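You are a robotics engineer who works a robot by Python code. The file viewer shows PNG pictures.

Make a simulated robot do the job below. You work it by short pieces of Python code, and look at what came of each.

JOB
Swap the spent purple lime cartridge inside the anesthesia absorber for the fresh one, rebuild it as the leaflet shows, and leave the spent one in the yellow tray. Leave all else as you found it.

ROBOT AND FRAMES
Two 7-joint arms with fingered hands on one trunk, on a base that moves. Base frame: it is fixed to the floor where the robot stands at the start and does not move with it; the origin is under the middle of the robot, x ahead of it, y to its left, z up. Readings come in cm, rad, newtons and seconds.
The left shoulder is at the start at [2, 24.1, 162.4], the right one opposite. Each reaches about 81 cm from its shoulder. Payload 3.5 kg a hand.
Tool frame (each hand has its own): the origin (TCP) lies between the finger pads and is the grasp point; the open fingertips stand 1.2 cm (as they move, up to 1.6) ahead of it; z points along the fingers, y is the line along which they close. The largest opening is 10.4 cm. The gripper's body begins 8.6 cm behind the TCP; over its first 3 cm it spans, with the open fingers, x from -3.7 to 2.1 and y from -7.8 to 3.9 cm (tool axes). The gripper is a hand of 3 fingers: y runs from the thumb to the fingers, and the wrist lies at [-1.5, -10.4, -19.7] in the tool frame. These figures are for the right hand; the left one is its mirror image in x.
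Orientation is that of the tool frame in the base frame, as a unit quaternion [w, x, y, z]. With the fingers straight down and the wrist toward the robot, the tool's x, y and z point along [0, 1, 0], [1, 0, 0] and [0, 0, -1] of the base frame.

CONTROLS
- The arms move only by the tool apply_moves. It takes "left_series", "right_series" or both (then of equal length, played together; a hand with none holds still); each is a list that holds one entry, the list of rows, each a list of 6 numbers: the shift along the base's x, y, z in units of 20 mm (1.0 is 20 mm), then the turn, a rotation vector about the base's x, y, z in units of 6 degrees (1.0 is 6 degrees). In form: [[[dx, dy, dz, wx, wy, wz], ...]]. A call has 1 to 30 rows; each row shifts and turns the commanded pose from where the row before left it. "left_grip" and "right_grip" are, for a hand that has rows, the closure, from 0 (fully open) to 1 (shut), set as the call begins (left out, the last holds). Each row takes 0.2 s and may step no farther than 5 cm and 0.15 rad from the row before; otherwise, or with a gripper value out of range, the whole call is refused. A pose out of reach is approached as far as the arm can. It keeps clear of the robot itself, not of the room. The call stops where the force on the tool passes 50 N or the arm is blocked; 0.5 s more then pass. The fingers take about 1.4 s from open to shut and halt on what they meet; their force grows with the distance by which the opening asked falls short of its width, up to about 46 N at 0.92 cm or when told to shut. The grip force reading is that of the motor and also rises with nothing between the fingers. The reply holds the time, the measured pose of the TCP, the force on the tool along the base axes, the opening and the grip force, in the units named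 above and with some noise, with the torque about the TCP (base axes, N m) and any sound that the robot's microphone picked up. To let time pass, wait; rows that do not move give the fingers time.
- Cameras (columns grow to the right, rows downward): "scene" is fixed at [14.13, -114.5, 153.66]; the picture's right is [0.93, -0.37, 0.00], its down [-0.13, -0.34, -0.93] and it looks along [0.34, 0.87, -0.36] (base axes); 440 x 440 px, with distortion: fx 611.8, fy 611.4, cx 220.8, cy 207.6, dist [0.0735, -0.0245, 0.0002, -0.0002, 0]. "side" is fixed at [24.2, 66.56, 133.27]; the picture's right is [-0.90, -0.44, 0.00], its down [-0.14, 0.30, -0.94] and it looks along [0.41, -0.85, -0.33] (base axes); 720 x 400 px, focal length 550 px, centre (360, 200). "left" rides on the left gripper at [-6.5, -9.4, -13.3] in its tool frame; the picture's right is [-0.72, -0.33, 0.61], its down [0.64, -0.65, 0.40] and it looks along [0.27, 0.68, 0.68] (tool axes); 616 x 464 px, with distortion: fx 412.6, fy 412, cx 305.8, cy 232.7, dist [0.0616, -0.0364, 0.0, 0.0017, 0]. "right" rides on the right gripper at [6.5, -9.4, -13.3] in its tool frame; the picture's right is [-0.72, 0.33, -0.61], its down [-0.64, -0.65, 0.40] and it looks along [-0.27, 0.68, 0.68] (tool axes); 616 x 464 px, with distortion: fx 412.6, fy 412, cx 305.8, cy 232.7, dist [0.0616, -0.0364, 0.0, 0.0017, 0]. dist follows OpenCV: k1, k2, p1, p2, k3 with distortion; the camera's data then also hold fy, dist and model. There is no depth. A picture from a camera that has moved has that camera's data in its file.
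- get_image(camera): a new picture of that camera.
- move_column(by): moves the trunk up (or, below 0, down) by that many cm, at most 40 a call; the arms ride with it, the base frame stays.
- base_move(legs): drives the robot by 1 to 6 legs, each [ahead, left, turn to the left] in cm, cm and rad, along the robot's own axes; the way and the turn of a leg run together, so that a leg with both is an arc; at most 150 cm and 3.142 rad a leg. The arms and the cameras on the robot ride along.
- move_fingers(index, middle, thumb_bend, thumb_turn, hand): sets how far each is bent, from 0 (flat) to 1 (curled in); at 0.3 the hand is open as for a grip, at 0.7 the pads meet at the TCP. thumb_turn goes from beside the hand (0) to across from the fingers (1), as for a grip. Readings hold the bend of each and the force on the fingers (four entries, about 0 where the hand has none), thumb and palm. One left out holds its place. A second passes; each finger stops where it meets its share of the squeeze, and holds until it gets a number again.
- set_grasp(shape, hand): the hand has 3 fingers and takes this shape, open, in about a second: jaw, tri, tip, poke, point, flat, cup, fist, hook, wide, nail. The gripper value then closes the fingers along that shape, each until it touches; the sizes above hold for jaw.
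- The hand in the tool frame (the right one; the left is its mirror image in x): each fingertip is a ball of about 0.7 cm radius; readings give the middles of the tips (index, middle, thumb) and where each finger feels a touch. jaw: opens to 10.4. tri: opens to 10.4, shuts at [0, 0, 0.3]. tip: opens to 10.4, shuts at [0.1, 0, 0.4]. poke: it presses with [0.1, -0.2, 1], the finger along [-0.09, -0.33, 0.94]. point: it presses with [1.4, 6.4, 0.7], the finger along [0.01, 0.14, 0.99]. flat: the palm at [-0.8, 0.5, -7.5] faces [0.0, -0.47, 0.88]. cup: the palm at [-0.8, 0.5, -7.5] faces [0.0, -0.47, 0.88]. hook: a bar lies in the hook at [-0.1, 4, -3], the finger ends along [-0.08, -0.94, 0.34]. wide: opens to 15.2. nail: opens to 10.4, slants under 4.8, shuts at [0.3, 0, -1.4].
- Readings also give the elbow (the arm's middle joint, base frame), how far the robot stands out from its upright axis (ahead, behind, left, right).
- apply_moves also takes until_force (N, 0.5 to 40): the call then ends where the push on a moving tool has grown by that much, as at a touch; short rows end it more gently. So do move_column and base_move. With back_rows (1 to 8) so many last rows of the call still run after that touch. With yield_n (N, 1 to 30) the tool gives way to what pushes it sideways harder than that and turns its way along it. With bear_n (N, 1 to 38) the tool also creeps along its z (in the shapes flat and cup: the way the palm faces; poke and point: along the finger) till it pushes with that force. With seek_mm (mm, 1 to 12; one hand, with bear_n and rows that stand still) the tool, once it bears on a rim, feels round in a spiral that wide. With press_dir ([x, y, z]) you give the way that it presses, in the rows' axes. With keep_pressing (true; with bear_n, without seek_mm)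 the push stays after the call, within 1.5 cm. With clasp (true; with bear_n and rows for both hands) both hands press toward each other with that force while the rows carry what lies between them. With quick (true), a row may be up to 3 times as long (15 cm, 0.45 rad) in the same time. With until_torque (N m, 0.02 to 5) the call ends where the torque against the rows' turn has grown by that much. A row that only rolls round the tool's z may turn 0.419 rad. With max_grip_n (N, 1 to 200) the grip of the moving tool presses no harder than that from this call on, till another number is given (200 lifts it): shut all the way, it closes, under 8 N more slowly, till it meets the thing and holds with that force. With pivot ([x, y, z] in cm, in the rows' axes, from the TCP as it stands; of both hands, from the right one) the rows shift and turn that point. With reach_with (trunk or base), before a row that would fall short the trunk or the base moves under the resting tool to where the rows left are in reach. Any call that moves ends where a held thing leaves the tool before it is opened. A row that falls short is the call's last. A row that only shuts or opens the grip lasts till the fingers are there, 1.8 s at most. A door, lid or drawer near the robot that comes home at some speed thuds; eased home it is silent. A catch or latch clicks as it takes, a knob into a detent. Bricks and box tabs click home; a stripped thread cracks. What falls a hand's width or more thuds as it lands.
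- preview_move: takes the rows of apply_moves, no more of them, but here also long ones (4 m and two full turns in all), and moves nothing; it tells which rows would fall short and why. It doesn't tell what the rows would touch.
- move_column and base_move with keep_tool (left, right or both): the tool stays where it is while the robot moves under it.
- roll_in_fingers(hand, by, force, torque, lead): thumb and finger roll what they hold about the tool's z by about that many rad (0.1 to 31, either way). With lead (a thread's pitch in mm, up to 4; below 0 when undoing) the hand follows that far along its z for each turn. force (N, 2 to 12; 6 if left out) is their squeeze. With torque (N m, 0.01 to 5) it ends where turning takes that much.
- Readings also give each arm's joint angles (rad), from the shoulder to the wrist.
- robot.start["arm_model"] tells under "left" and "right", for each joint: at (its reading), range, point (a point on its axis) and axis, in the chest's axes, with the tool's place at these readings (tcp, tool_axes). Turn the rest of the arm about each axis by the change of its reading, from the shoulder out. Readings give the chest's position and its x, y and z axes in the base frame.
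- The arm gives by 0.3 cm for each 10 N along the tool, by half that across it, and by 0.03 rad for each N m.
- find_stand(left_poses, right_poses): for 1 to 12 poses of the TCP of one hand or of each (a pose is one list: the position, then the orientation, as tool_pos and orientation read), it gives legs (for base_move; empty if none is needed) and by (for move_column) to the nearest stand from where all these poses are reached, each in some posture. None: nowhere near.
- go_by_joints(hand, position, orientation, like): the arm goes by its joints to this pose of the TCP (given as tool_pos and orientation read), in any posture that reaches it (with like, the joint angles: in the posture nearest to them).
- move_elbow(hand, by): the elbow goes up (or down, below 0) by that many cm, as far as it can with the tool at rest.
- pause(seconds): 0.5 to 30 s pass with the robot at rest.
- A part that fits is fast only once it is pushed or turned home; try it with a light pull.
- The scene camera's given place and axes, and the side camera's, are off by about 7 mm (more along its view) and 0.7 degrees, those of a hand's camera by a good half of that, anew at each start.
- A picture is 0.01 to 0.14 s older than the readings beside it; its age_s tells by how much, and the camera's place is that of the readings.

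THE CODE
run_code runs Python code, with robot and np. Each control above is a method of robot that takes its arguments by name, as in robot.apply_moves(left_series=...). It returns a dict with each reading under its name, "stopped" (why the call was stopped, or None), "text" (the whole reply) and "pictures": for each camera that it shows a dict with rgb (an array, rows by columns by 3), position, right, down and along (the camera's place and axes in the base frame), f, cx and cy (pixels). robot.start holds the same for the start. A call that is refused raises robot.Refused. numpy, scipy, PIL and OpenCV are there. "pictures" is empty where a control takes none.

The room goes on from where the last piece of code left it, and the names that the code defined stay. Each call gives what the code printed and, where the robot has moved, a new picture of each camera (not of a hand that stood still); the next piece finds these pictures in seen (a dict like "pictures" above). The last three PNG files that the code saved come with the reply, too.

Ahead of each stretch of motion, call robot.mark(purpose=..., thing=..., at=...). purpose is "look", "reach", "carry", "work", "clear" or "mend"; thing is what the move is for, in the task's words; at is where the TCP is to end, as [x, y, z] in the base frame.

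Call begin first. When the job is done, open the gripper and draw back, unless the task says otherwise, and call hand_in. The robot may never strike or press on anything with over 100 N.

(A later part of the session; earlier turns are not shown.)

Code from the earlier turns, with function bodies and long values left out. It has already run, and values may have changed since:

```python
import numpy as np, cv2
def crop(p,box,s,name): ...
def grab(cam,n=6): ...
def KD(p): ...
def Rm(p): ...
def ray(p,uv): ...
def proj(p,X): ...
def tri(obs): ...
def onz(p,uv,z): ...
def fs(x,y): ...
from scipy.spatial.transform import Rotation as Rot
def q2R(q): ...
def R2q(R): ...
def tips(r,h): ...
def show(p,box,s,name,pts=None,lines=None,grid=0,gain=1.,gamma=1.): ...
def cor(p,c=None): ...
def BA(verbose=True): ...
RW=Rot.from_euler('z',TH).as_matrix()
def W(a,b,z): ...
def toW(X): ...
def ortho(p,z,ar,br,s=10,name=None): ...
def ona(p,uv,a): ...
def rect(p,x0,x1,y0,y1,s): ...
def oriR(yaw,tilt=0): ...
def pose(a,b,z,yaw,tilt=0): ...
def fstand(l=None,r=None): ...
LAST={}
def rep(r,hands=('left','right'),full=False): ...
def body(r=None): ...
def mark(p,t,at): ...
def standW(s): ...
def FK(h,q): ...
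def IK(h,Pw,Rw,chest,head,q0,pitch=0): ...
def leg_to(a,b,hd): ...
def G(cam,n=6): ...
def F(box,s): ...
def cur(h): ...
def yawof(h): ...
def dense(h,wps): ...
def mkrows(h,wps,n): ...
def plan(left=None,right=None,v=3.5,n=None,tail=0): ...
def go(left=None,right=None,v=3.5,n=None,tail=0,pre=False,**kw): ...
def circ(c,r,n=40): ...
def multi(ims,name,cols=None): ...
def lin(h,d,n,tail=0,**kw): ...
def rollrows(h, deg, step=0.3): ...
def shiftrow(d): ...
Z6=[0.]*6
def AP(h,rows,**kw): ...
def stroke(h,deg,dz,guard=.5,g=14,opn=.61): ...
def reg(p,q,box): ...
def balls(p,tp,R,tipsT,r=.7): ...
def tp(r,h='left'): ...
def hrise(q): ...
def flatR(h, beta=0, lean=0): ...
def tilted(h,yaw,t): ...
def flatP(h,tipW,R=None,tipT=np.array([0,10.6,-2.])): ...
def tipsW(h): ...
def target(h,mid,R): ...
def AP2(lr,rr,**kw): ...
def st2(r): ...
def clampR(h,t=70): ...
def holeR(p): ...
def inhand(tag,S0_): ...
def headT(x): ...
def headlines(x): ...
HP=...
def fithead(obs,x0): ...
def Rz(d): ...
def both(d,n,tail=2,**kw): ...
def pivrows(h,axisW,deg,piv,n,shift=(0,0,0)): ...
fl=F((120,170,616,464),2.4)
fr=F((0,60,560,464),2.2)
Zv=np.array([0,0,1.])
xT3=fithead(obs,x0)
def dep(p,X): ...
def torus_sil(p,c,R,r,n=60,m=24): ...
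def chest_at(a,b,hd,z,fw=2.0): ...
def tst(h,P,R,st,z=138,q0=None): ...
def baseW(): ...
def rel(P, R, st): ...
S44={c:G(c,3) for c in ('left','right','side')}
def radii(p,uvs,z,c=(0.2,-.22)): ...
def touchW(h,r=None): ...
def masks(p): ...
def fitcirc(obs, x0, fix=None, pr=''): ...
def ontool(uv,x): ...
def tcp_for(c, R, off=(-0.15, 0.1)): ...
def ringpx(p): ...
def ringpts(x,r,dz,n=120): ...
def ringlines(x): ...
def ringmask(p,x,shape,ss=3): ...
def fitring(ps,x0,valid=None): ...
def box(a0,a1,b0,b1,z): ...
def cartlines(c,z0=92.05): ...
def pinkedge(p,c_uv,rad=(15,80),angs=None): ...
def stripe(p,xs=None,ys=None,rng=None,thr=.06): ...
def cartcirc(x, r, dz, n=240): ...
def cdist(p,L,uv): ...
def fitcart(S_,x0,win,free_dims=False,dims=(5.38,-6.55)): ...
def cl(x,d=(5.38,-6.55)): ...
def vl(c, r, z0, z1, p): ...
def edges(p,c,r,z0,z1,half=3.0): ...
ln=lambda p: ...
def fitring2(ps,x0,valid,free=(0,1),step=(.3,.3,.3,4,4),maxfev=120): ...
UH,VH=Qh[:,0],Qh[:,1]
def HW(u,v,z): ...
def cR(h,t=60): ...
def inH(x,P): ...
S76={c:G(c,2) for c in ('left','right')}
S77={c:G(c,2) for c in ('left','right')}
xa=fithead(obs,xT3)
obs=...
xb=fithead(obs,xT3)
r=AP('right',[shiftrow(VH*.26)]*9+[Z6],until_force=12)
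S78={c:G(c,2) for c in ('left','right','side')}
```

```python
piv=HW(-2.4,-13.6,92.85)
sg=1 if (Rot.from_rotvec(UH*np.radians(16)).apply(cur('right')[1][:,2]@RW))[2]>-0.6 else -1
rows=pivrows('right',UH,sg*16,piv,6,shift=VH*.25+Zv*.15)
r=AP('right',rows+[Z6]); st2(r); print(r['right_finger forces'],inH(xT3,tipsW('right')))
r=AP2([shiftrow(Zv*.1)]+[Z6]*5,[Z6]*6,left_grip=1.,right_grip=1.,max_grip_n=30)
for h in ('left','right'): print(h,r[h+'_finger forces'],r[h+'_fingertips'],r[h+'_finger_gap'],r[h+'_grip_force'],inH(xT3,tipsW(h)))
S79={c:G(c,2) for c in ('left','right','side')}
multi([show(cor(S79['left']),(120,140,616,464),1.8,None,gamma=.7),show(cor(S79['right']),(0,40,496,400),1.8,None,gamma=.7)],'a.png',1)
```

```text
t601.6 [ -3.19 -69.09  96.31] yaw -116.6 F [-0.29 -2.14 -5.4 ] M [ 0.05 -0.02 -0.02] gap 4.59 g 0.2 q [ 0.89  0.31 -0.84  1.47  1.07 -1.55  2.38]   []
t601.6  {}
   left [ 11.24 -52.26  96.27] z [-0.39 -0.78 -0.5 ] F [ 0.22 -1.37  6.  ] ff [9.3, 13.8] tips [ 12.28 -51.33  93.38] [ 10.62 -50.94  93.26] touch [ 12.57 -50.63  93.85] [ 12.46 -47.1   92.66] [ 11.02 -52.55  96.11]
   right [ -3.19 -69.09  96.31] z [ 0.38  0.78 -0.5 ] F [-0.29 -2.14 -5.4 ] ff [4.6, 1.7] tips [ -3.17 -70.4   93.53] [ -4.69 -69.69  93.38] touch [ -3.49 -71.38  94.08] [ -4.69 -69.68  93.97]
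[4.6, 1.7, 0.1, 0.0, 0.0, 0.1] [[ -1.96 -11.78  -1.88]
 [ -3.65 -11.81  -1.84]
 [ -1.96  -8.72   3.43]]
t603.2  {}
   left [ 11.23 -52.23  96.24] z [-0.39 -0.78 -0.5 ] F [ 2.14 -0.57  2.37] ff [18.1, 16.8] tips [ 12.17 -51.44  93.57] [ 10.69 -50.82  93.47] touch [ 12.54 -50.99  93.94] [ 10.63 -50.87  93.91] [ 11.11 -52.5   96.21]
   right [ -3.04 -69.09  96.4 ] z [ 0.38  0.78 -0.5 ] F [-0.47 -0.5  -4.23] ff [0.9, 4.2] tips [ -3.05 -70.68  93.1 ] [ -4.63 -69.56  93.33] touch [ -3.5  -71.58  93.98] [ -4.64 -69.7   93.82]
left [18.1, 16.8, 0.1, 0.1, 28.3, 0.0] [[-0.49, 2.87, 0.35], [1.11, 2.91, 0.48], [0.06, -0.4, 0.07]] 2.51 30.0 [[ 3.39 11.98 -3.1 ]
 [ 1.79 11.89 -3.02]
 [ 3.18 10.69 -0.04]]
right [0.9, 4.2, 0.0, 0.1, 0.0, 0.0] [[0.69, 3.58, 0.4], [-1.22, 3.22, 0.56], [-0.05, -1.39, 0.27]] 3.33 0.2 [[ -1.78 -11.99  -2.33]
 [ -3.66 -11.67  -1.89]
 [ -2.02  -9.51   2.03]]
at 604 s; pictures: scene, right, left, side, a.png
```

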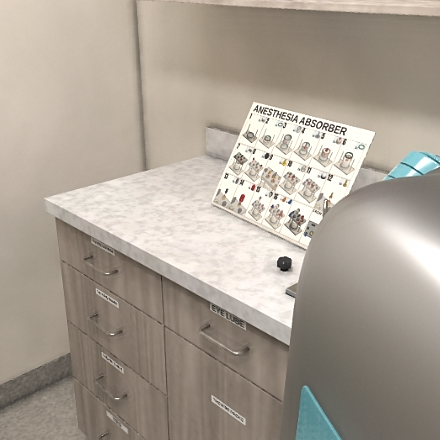

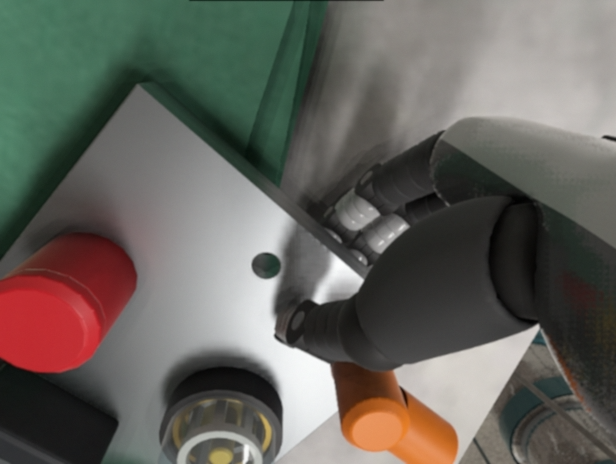

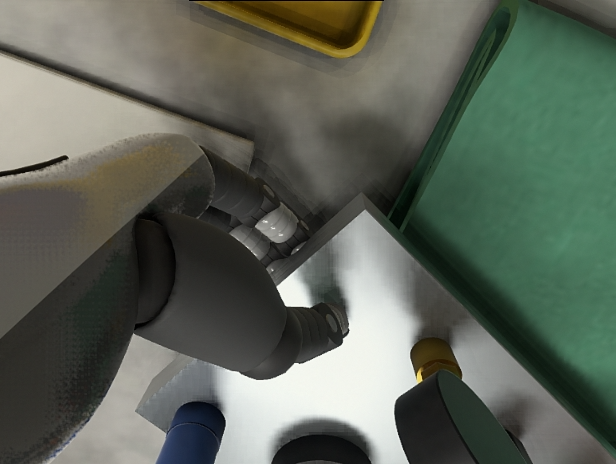

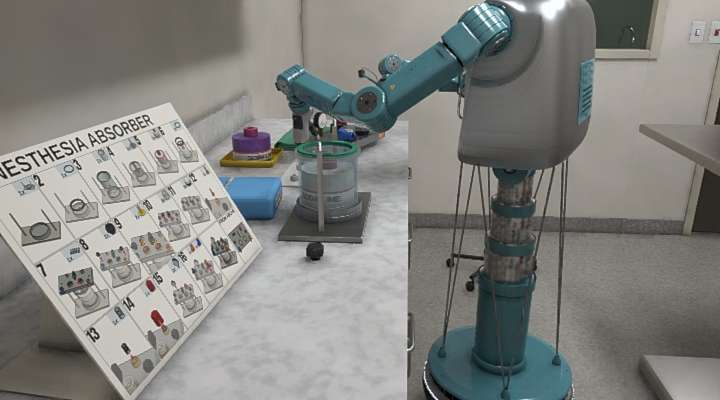

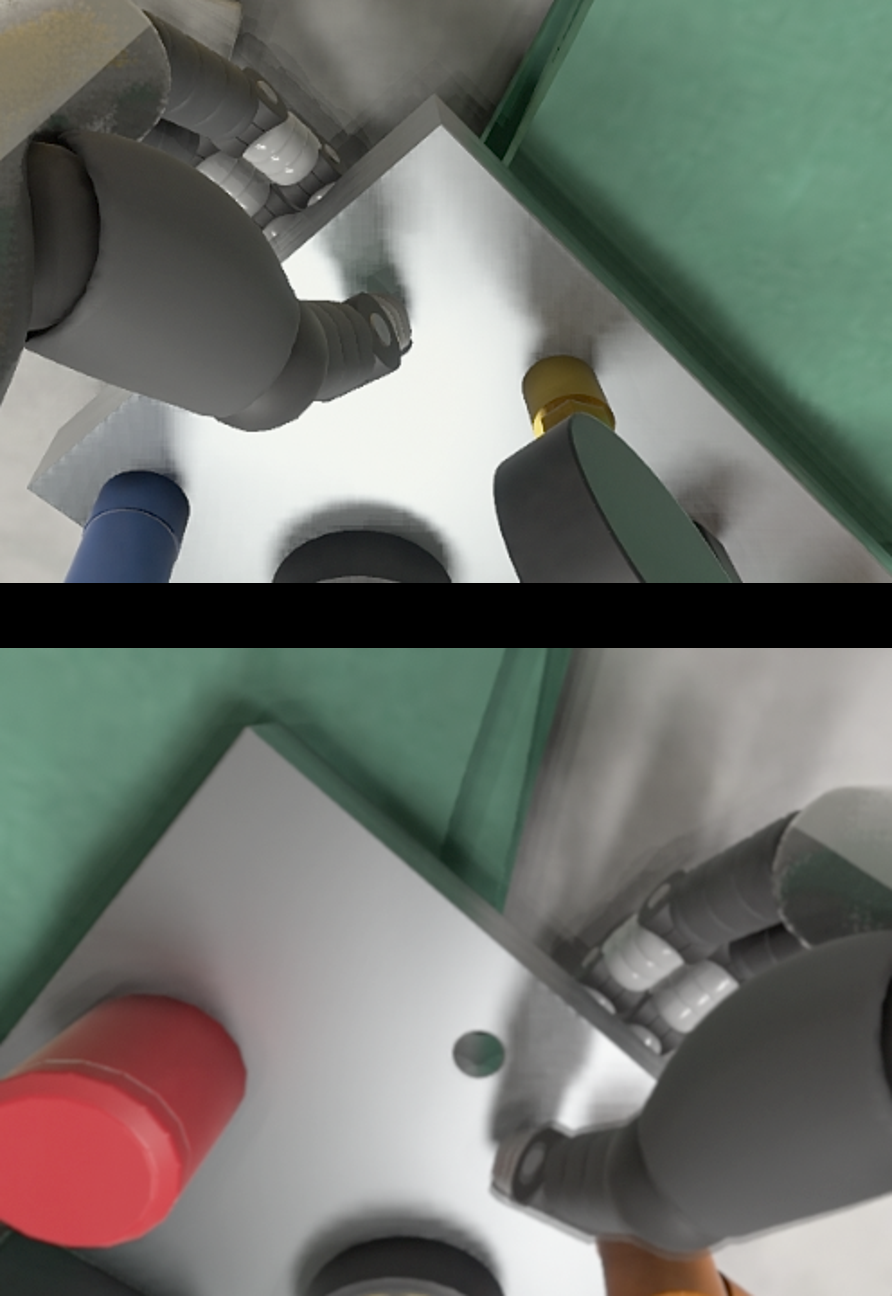

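```python
r=AP2([Z6]*4,[Z6]*4)
for h in ('left','right'): print(h,r[h+'_finger forces'],r[h+'_fingertips'],r[h+'_bend'],r[h+'_finger_gap'],r[h+'_grip_force'],inH(xT3,tipsW(h)))
S80={c:G(c,2) for c in ('left','right','side')}
show(cor(S80['left']),(120,170,616,464),2.4,'a.png',grid=20,gamma=.7)
show(cor(S80['right']),(0,60,560,464),2.2,'b.png',grid=20,gamma=.7)
```

```text
t605.1  {}
   left [ 11.22 -52.22  96.23] z [-0.39 -0.78 -0.5 ] F [ 2.13 -0.79  2.79] ff [18.8, 18.6] tips [ 12.16 -51.44  93.57] [ 10.69 -50.81  93.47] touch [ 12.5  -50.99  93.91] [ 10.69 -50.79  93.83] [ 11.02 -52.45  96.03]
   right [ -3.04 -69.09  96.41] z [ 0.39  0.78 -0.49] F [0.26 0.23 0.02] ff [19.1, 12.7] tips [ -2.99 -70.42  93.49] [ -4.49 -69.51  93.53] touch [ -3.36 -71.23  94.02] [ -4.49 -69.6   93.79] [ -2.93 -68.79  96.18]
left [18.8, 18.6, 0.1, 0.0, 28.4, 0.0] [[-0.49, 2.87, 0.35], [1.11, 2.91, 0.48], [0.06, -0.4, 0.07]] [0.53, 0.53, 0.72, 1.0] 2.51 30.5 [[ 3.38 11.98 -3.11]
 [ 1.78 11.9  -3.02]
 [ 3.17 10.69 -0.05]]
right [19.1, 12.7, 0.0, 0.1, 27.6, 0.0] [[0.63, 3.12, 0.4], [-1.11, 3.01, 0.52], [-0.03, -0.37, 0.2]] [0.52, 0.51, 0.76, 1.0] 2.22 30.2 [[ -1.8  -11.72  -1.94]
 [ -3.53 -11.56  -1.71]
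 [ -2.1  -10.1    1.22]]
at 605 s; pictures: scene, side, a.png, b.png
```

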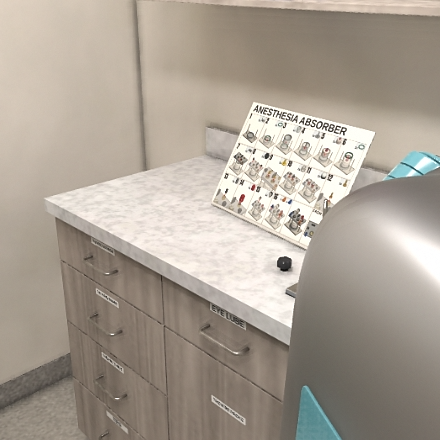

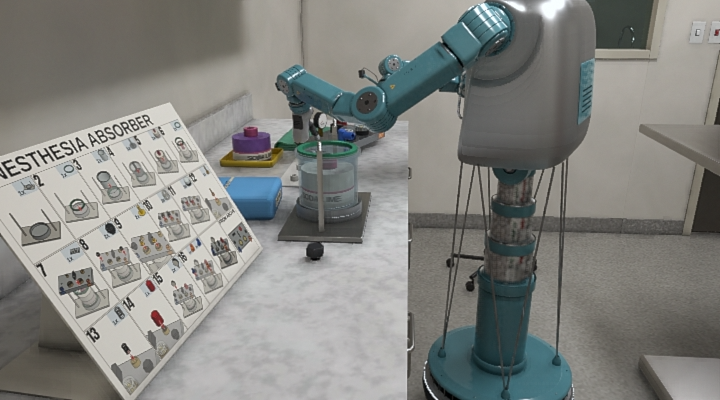

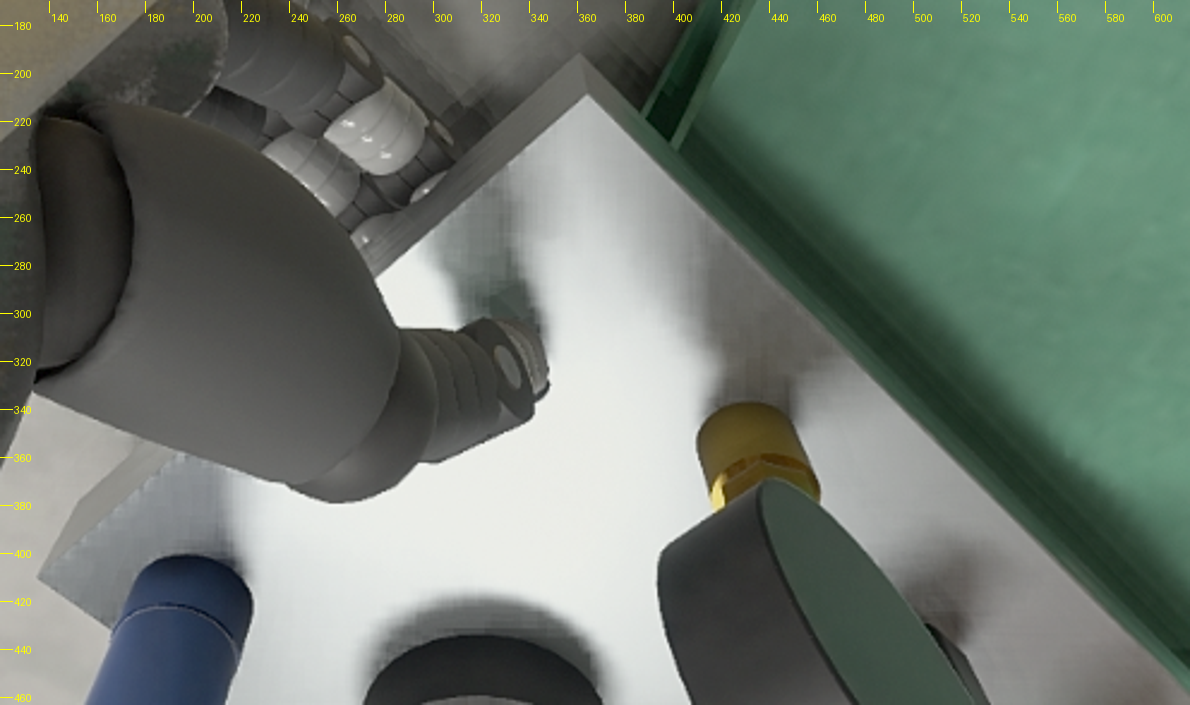

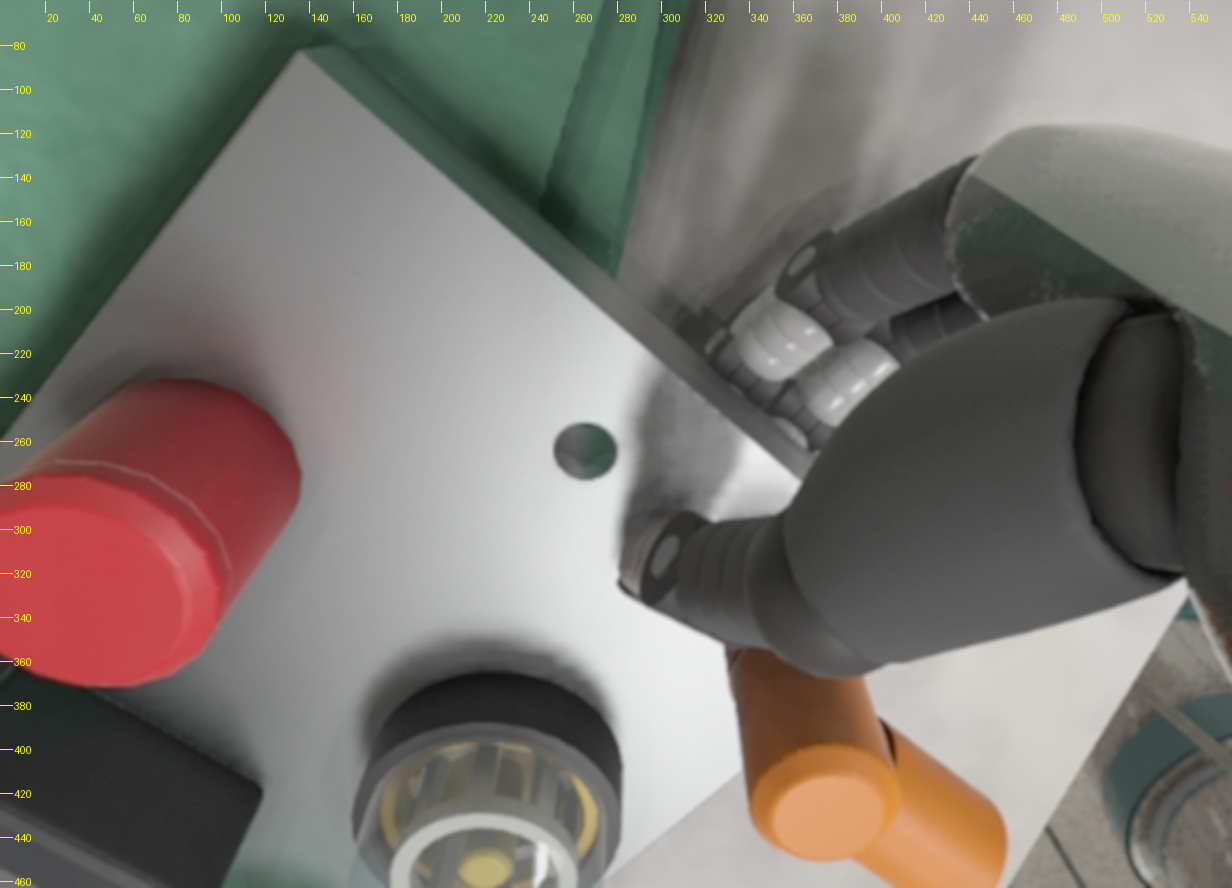

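```python
mark('carry','head of the absorber',W(*HW(2.8,11,99.5)))
zs=(.1,.2,.3,.4,.5,.55,.5,.35,.15); ins=(.12,.12,.06,0,0,0,0,0,0)
r=AP2([shiftrow(Zv*z_-VH*i_) for z_,i_ in zip(zs,ins)]+[Z6]*3,[shiftrow(Zv*z_+VH*i_*.7) for z_,i_ in zip(zs,ins)]+[Z6]*3)
for h in ('left','right'): print(h,r[h+'_finger forces'],r[h+'_fingertips'],r[h+'_finger_gap'],r[h+'_grip_force'])
S81={c:G(c,2) for c in ('left','right','side')}
def inh(A,B):
    f=lambda x:x if isinstance(x,str) else np.round(np.array(x,float),1).tolist()
    print('L gauge',f(reg(A['left'],B['left'],(395,330,470,400))),'L blue',f(reg(A['left'],B['left'],(165,395,232,450))),'R red',f(reg(A['right'],B['right'],(40,225,145,320))),'R hole',f(reg(A['right'],B['right'],(246,246,283,283))))
inh(S80,S81)
show(cor(S81['left']),(120,170,616,464),2.4,'a.png',grid=20,gamma=.7)
show(cor(S81['right']),(0,60,560,464),2.2,'b.png',grid=20,gamma=.7)
```

```text
t607.8  {}
   left [ 11.19 -52.22  98.85] z [-0.38 -0.78 -0.49] F [ 3.07  4.11 -6.26] ff [22.7, 11.8] tips [ 12.21 -51.49  96.04] [ 10.71 -50.76  95.94] touch [ 12.51 -50.83  96.46] [ 10.67 -50.87  96.52] [ 11.13 -52.48  98.75]
   right [ -2.97 -69.03  99.21] z [ 0.38  0.78 -0.49] F [-3.24 -4.02 -6.68] ff [20.8, 13.3] tips [ -2.93 -70.38  96.34] [ -4.52 -69.59  96.31] touch [ -3.2  -71.19  96.67] [ -4.43 -69.56  96.64] [ -2.79 -68.89  98.81]
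left [22.7, 11.8, 0.1, 0.1, 28.7, 0.1] [[-0.61, 2.99, 0.42], [1.06, 3.08, 0.48], [-0.11, -0.31, 0.14]] 2.55 29.7
right [20.8, 13.3, 0.1, 0.0, 25.9, 0.0] [[0.66, 3.08, 0.37], [-1.12, 3.12, 0.39], [0.2, -0.23, 0.21]] 2.25 29.8
L gauge [-0.7, -4.5] L blue [-1.5, -0.6] R red [1.7, -4.0] R hole [0.1, -2.1]
at 608 s; pictures: scene, right, left, side, a.png, b.png
```

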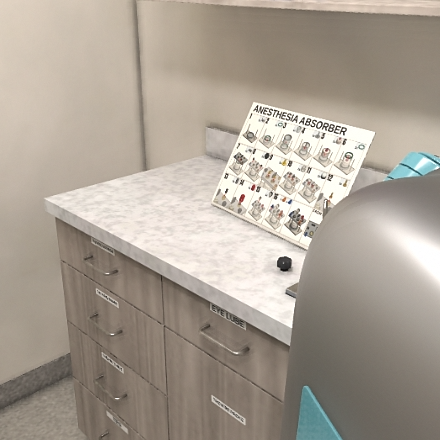

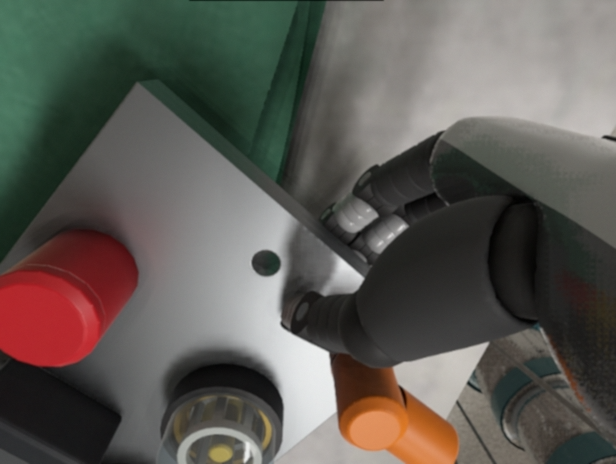

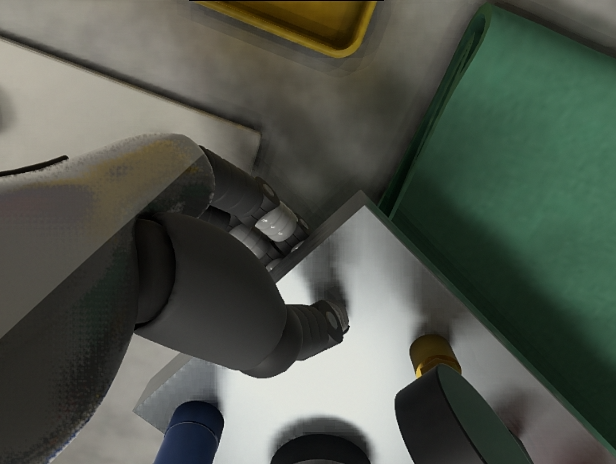

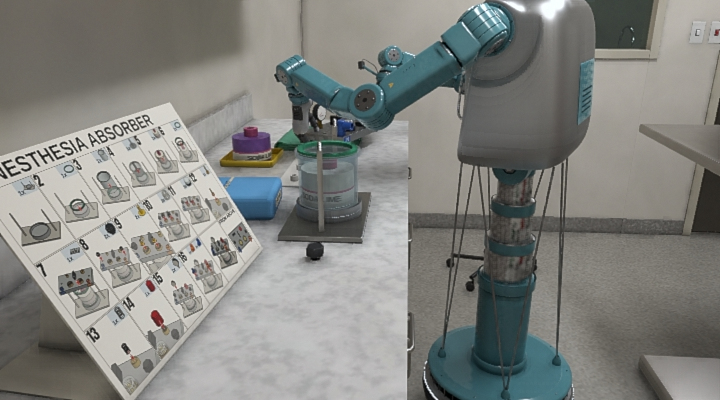

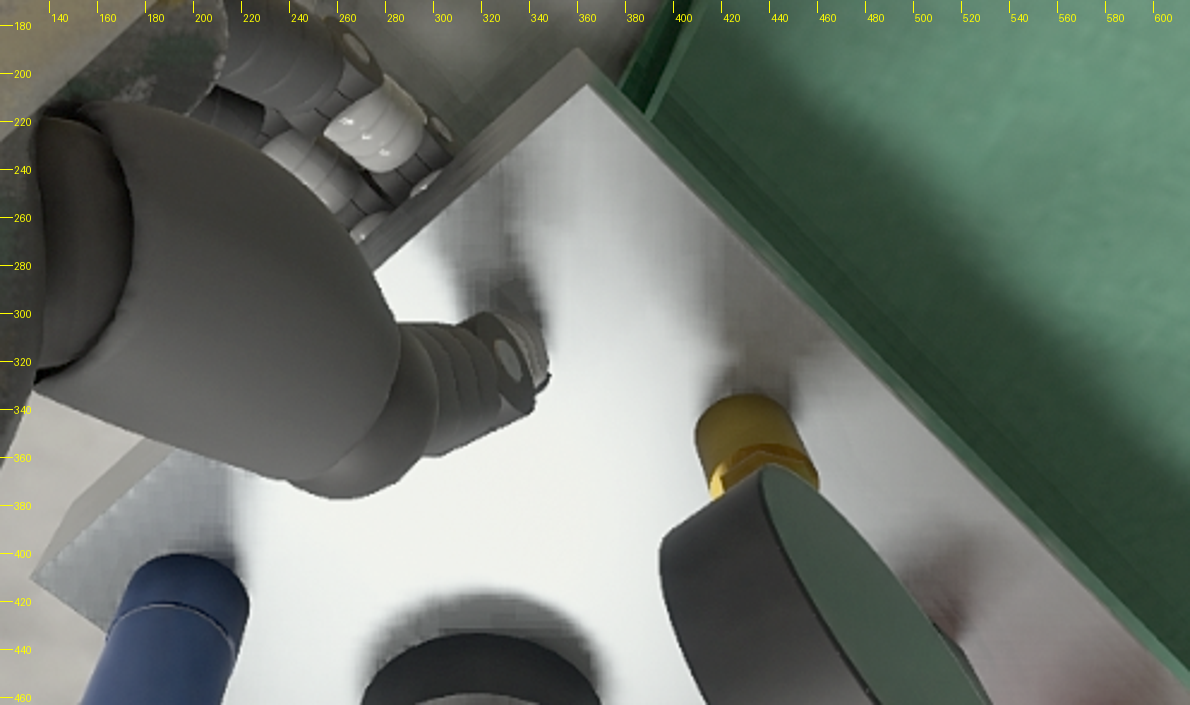

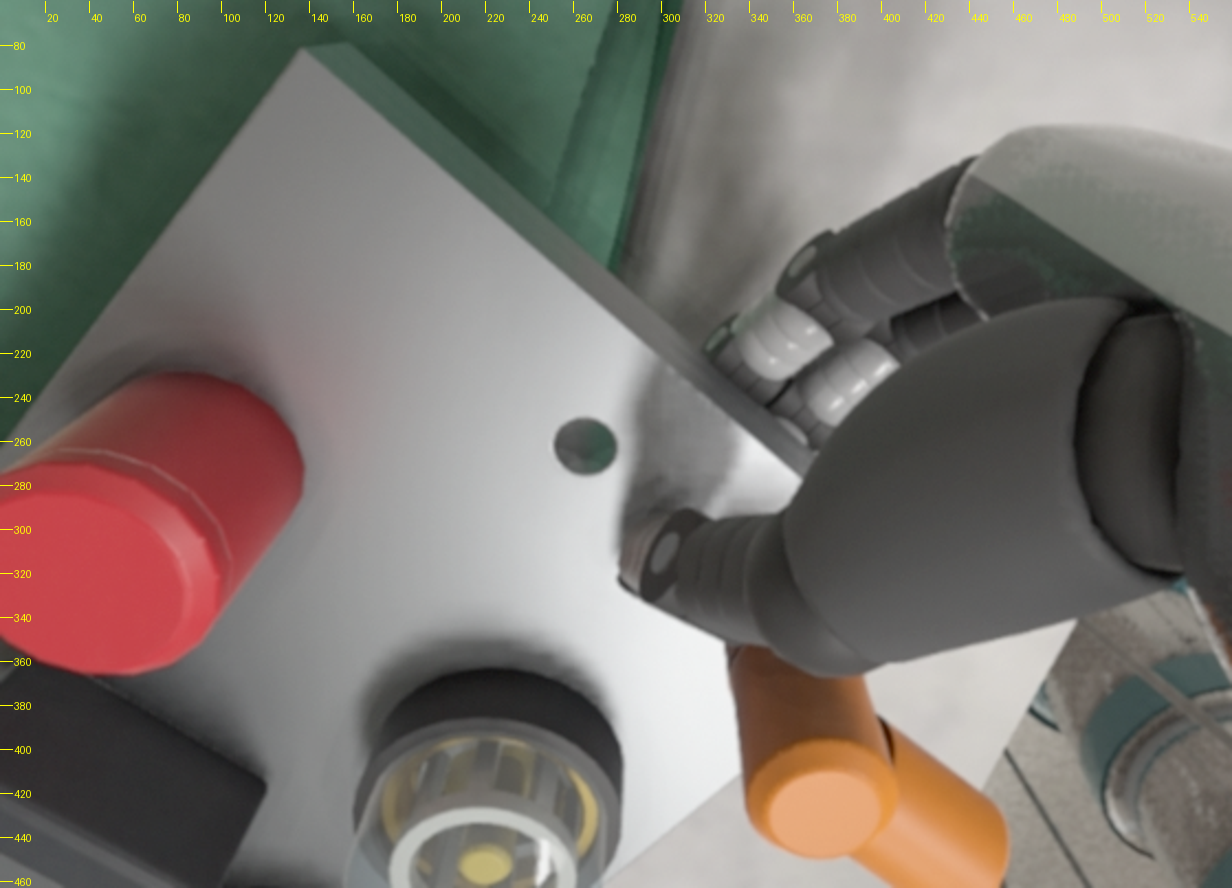

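```python
mark('carry','head of the absorber',W(3.0,10.8,116.5))
r=robot.move_column(by=17.5); st2(r); body()
S82={c:G(c,2) for c in ('left','right','side')}
inh(S81,S82)
show(cor(S82['left']),(120,170,616,464),2.4,'a.png',grid=20,gamma=.7)
show(cor(S82['right']),(0,60,560,464),2.2,'b.png',grid=20,gamma=.7)
print(r['left_joint angles'],r['right_joint angles'])
```

```text
t610.6  {}
   left [ 11.15 -52.16 116.37] z [-0.38 -0.78 -0.49] F [ 2.58  3.61 -5.8 ] ff [22.3, 12.2] tips [ 12.16 -51.43 113.55] [ 10.66 -50.71 113.46] touch [ 12.55 -50.8  113.99] [ 10.52 -50.76 113.94] [ 11.18 -52.49 116.18]
   right [ -2.94 -68.98 116.58] z [ 0.38  0.78 -0.49] F [-2.64 -3.48 -7.5 ] ff [20.2, 13.3] tips [ -2.9  -70.33 113.71] [ -4.5  -69.55 113.68] touch [ -3.24 -71.07 114.04] [ -4.45 -69.58 114.12] [ -2.73 -68.75 116.16]
chest [-46.38 -45.61 145.89] [[0.9953, -0.0958, -0.0121], [0.0958, 0.9954, -0.0002], [0.012, -0.0009, 0.9999]] out [63.1, 24.0, 38.0, 33.3] travel [-55.5, 19.9] base [-46.87 -45.39   0.  ] -26.527945914557115
L gauge [0.4, -0.1] L blue [1.1, -1.8] R red [-0.0, 2.0] R hole [0.0, 0.9]
[0.852, 0.283, -0.187, 1.093, 0.777, -1.862, 1.747] [0.794, 0.127, -0.557, 1.381, 0.869, -1.758, 2.241]
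at 611 s; pictures: scene, right, left, side, a.png, b.png
```

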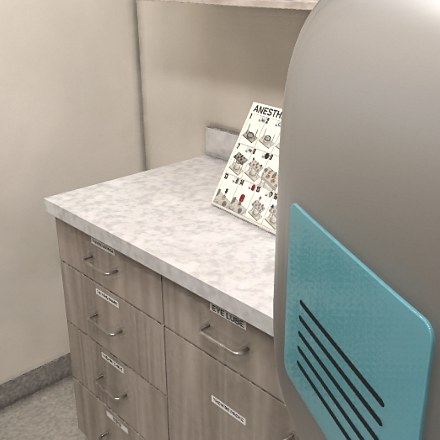

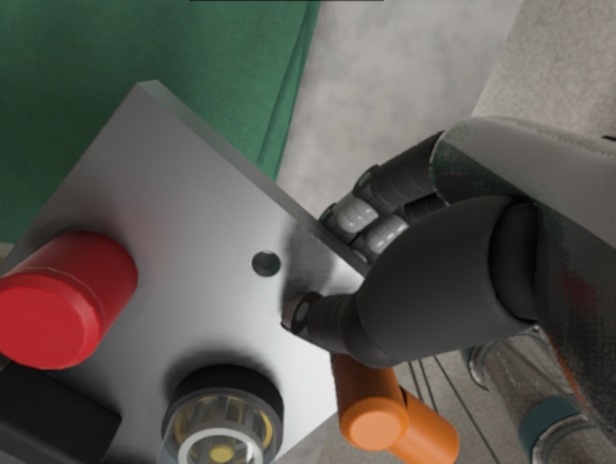

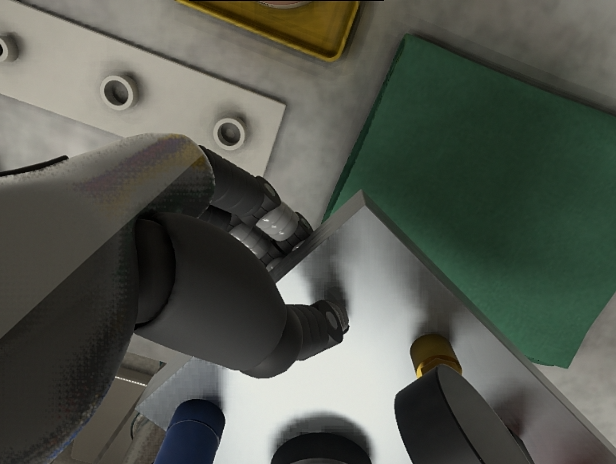

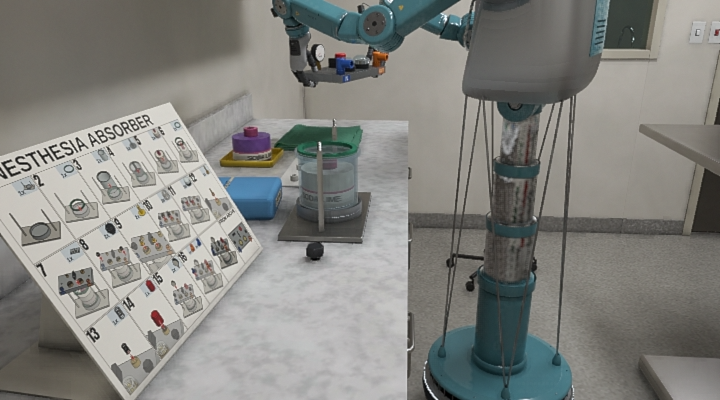

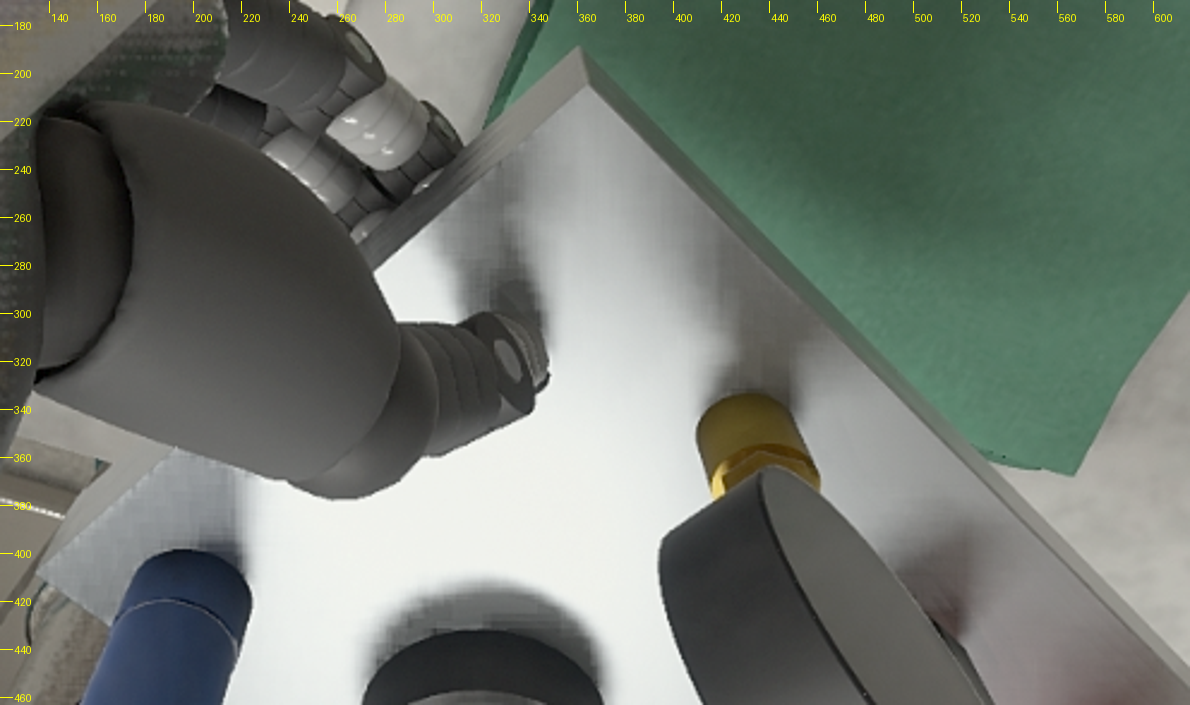

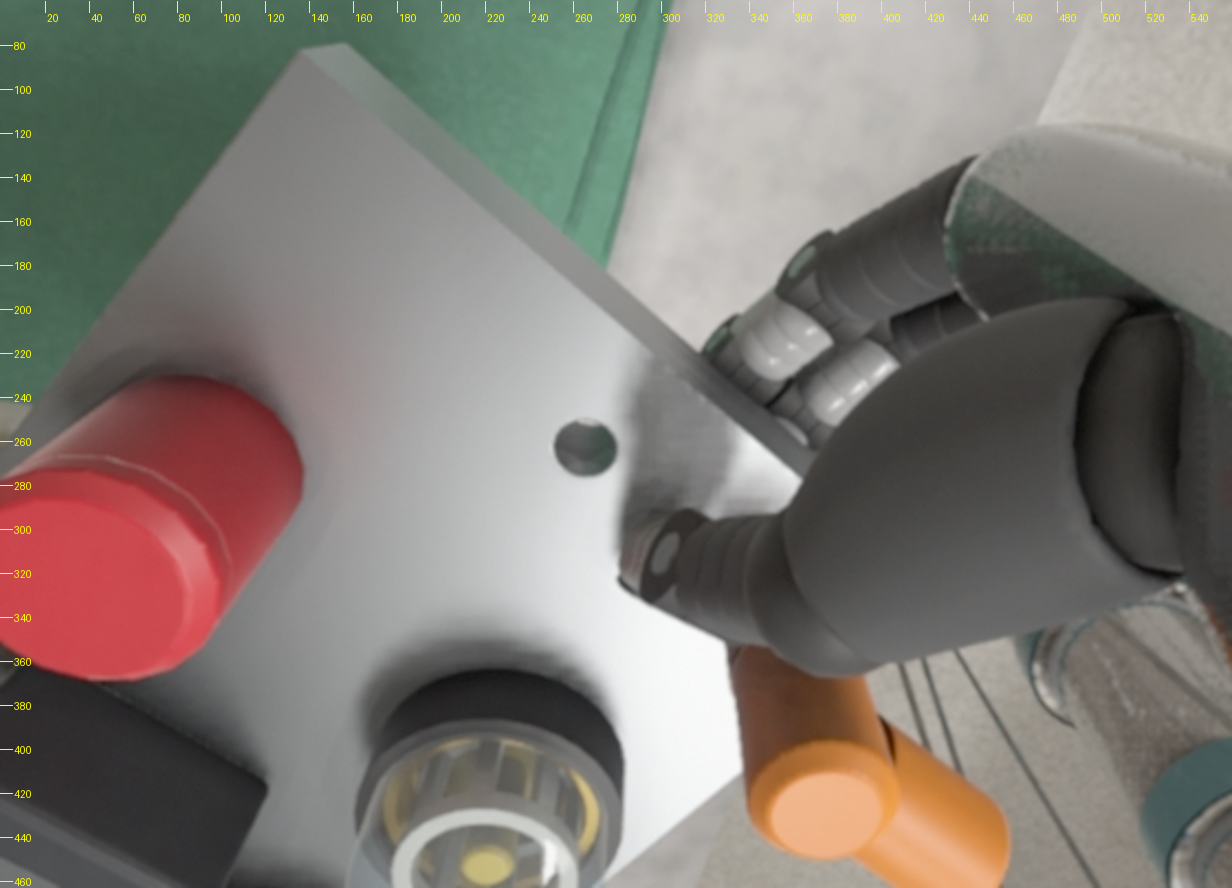

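```python
obs=[(S82['left'],'BLt',fl(588,84)),(S82['left'],'BLb',fl(579,45)),(S82['left'],'FLt',fl(35,573)),
(S82['right'],'BRt',fr(303,49)),(S82['right'],'BRb',fr(347,43)),(S82['right'],'hR',fr(586,447))]
xh=fithead(obs,[3.9,-60.6,116.3,0,0,-26])
print(Rot.from_rotvec(np.radians(xh[3:])).as_euler('ZYX',degrees=True))
for h in ('left','right'): print(h,inH(xh,cur(h)[0]),inH(xh,tipsW(h)),inH(xh,touchW(h,r)))
multi([show(cor(S82['left']),(120,140,616,464),1.8,None,lines=headlines(xh),gamma=.7),show(cor(S82['right']),(0,40,496,464),1.8,None,lines=headlines(xh),gamma=.7)],'a.png',1)
show(cor(S82['side']),(280,30,400,100),9,'b.png',lines=headlines(xh))
print(baseW())
```

```text
head [  3.78 -60.56 116.42  -1.3   -0.6  -25.94] res [-0.1 -0.8 -0.4  0.7 -4.  -1.9 -0.3 -1.  -0.3 -2.1  2.5 -0.1]
[-25.93  -0.87  -1.12]
left [ 2.96 10.78  0.11] [[ 3.51 11.93 -2.69]
 [ 1.83 11.93 -2.76]
 [ 3.07 10.5   0.31]] [[ 3.59 12.66 -2.23]
 [ 1.74 11.81 -2.28]
 [ 3.12 10.5  -0.09]]
right [ -2.36 -10.52  -0.01] [[ -1.77 -11.66  -2.91]
 [ -3.55 -11.65  -2.92]
 [ -2.32 -10.26   0.1 ]] [[ -1.75 -12.48  -2.6 ]
 [ -3.49 -11.66  -2.48]
 [ -2.28 -10.21  -0.43]]
(np.float64(-46.866836640695915), np.float64(-45.3941727900655), np.float64(-26.69680818359348))
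at 611 s; pictures: a.png, b.png
```

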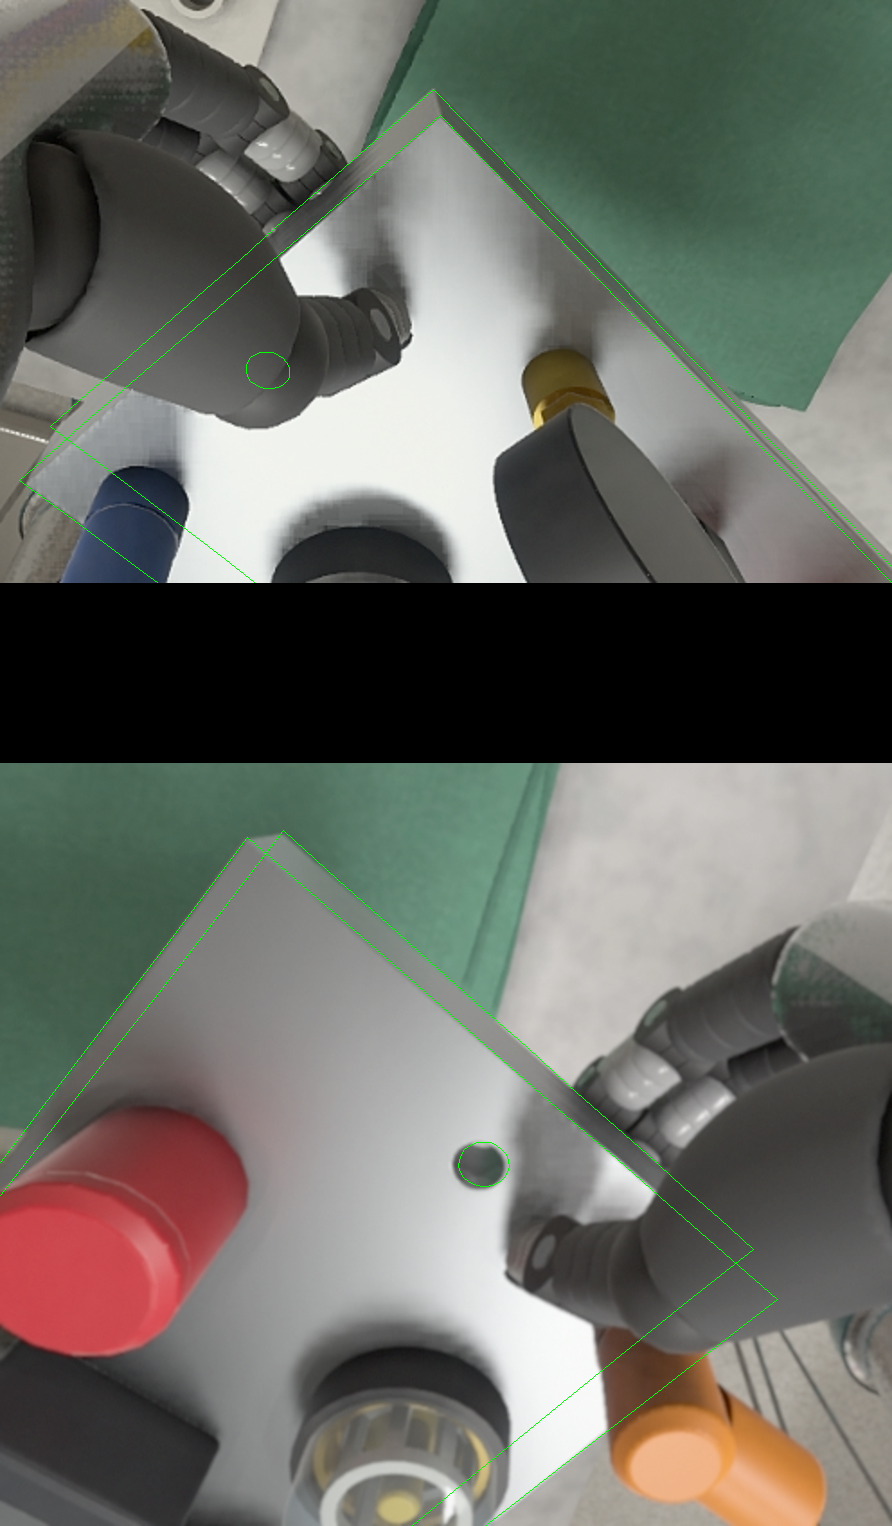

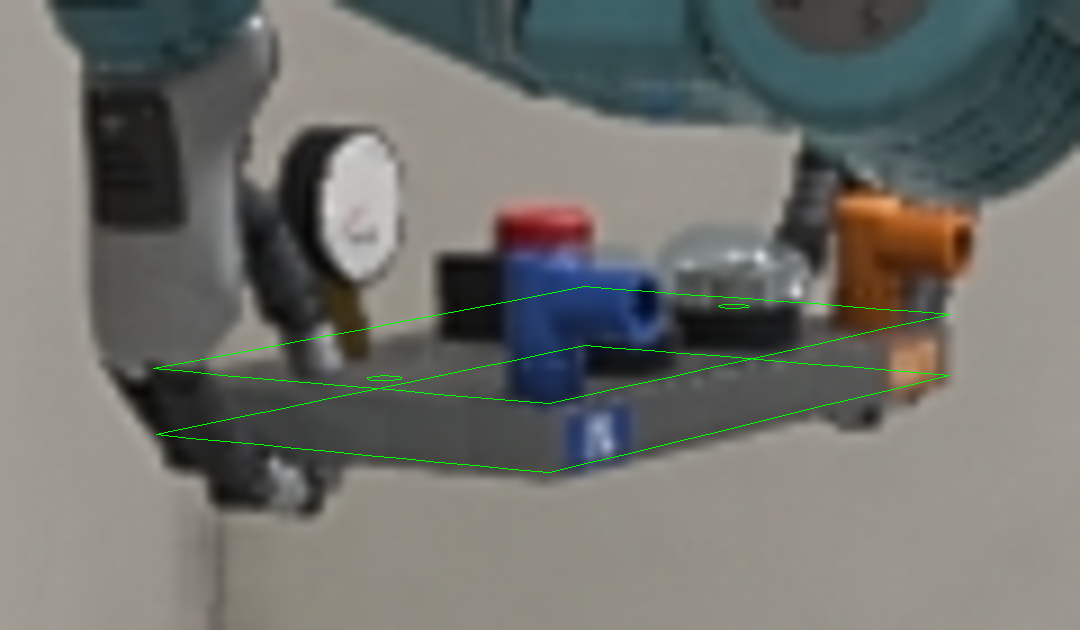

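```python
def midframe():
    pl,pr=cur('left')[0],cur('right')[0]; d=pl-pr; return (pl+pr)/2,np.degrees(np.arctan2(d[1],d[0]))
m0,y0=midframe(); offH=Rot.from_euler('z',-np.radians(y0)).apply(xh[:3]-m0); dyH=-25.93-y0
def headnow():
    m,y=midframe(); return m+Rot.from_euler('z',np.radians(y)).apply(offH), y+dyH
S4=(-47,2.6,-0.77)
leg=leg_to(*S4); print(leg)
r=robot.base_move(legs=[leg]); st2(r); body(); print(headnow())
S83={c:G(c,1) for c in ('left','right')}; inh(S82,S83)
def bothrows(d,dyaw=0,n=8,tail=2,rot=None,piv=None):
    c=headnow()[0] if piv is None else np.array(piv,float); rv=np.radians([0,0,dyaw] if rot is None else rot)
    v=np.minimum(1,np.minimum(np.arange(n)+.7,n-np.arange(n)-.4)/2.5) if n>=5 else np.ones(n); s=np.cumsum(v)/v.sum(); out=[]
    for h in ('left','right'):
        p=cur(h)[0]; prev=p; sp=0; rows=[]
        for k in s:
            q=c+Rot.from_rotvec(rv*k).apply(p-c)+np.array(d)*k
            rows.append([float(x) for x in list(RW@(q-prev)/2)+list(RW@np.degrees(rv)*(k-sp)/6)]); prev=q; sp=k
        out.append(rows+[Z6]*tail)
    return out
hc,hy=headnow(); d=np.array([0.17,-0.25,hc[2]])-hc
lr,rr=bothrows(d,-hy,n=12)
print(d,hy); print(robot.preview_move(left_series=[lr],right_series=[rr])['text'])
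```

```text
[-11.622296195325266, 46.99033593403461, 0.45250816733671667]
t613.9  {}
   left [  8.03  22.59 116.37] z [-0.   -0.87 -0.49] F [ 0.54  4.72 -5.2 ] ff [23.0, 11.2] tips [  8.4   23.78 113.6 ] [  6.96  23.68 113.46] touch [  8.57  24.36 114.01] [  6.96  23.6  113.93] [  8.09  22.32 116.11]
   right [  2.64   1.19 116.81] z [-0.01  0.87 -0.49] F [-1.57 -4.32 -6.8 ] ff [21.1, 12.7] tips [  3.27   0.   113.94] [  1.49  -0.   113.91] touch [  3.36  -0.76 114.3 ] [  1.53   0.03 114.37] [  2.73   1.5  116.59]
chest [-46.63   3.04 146.02] [[0.9354, 0.3534, -0.0118], [-0.3534, 0.9355, -0.0008], [0.0108, 0.0049, 0.9999]] out [63.1, 24.0, 38.1, 33.2] travel [-55.5, 19.9] base [-46.98   3.03   0.  ] -0.8594366926962356
(array([  5.04,  11.76, 116.54]), np.float64(-0.11384143513167544))
L gauge [-0.7, -0.5] L blue [-0.6, 3.0] R red [-0.6, -1.0] R hole [-0.9, -0.8]
[ -4.87 -12.01   0.  ] -0.11384143513167544
every row is in reach
left fingertips at the last pose, as now bent (base frame): [[76.4, -15.7, 114.0], [75.1, -16.4, 113.9], [76.7, -17.2, 116.9]]
right fingertips at the last pose, as now bent (base frame): [[80.2, -39.4, 114.1], [78.6, -39.9, 114.1], [79.2, -38.1, 117.0]]
at 614 s; pictures: scene, right, left, side
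```

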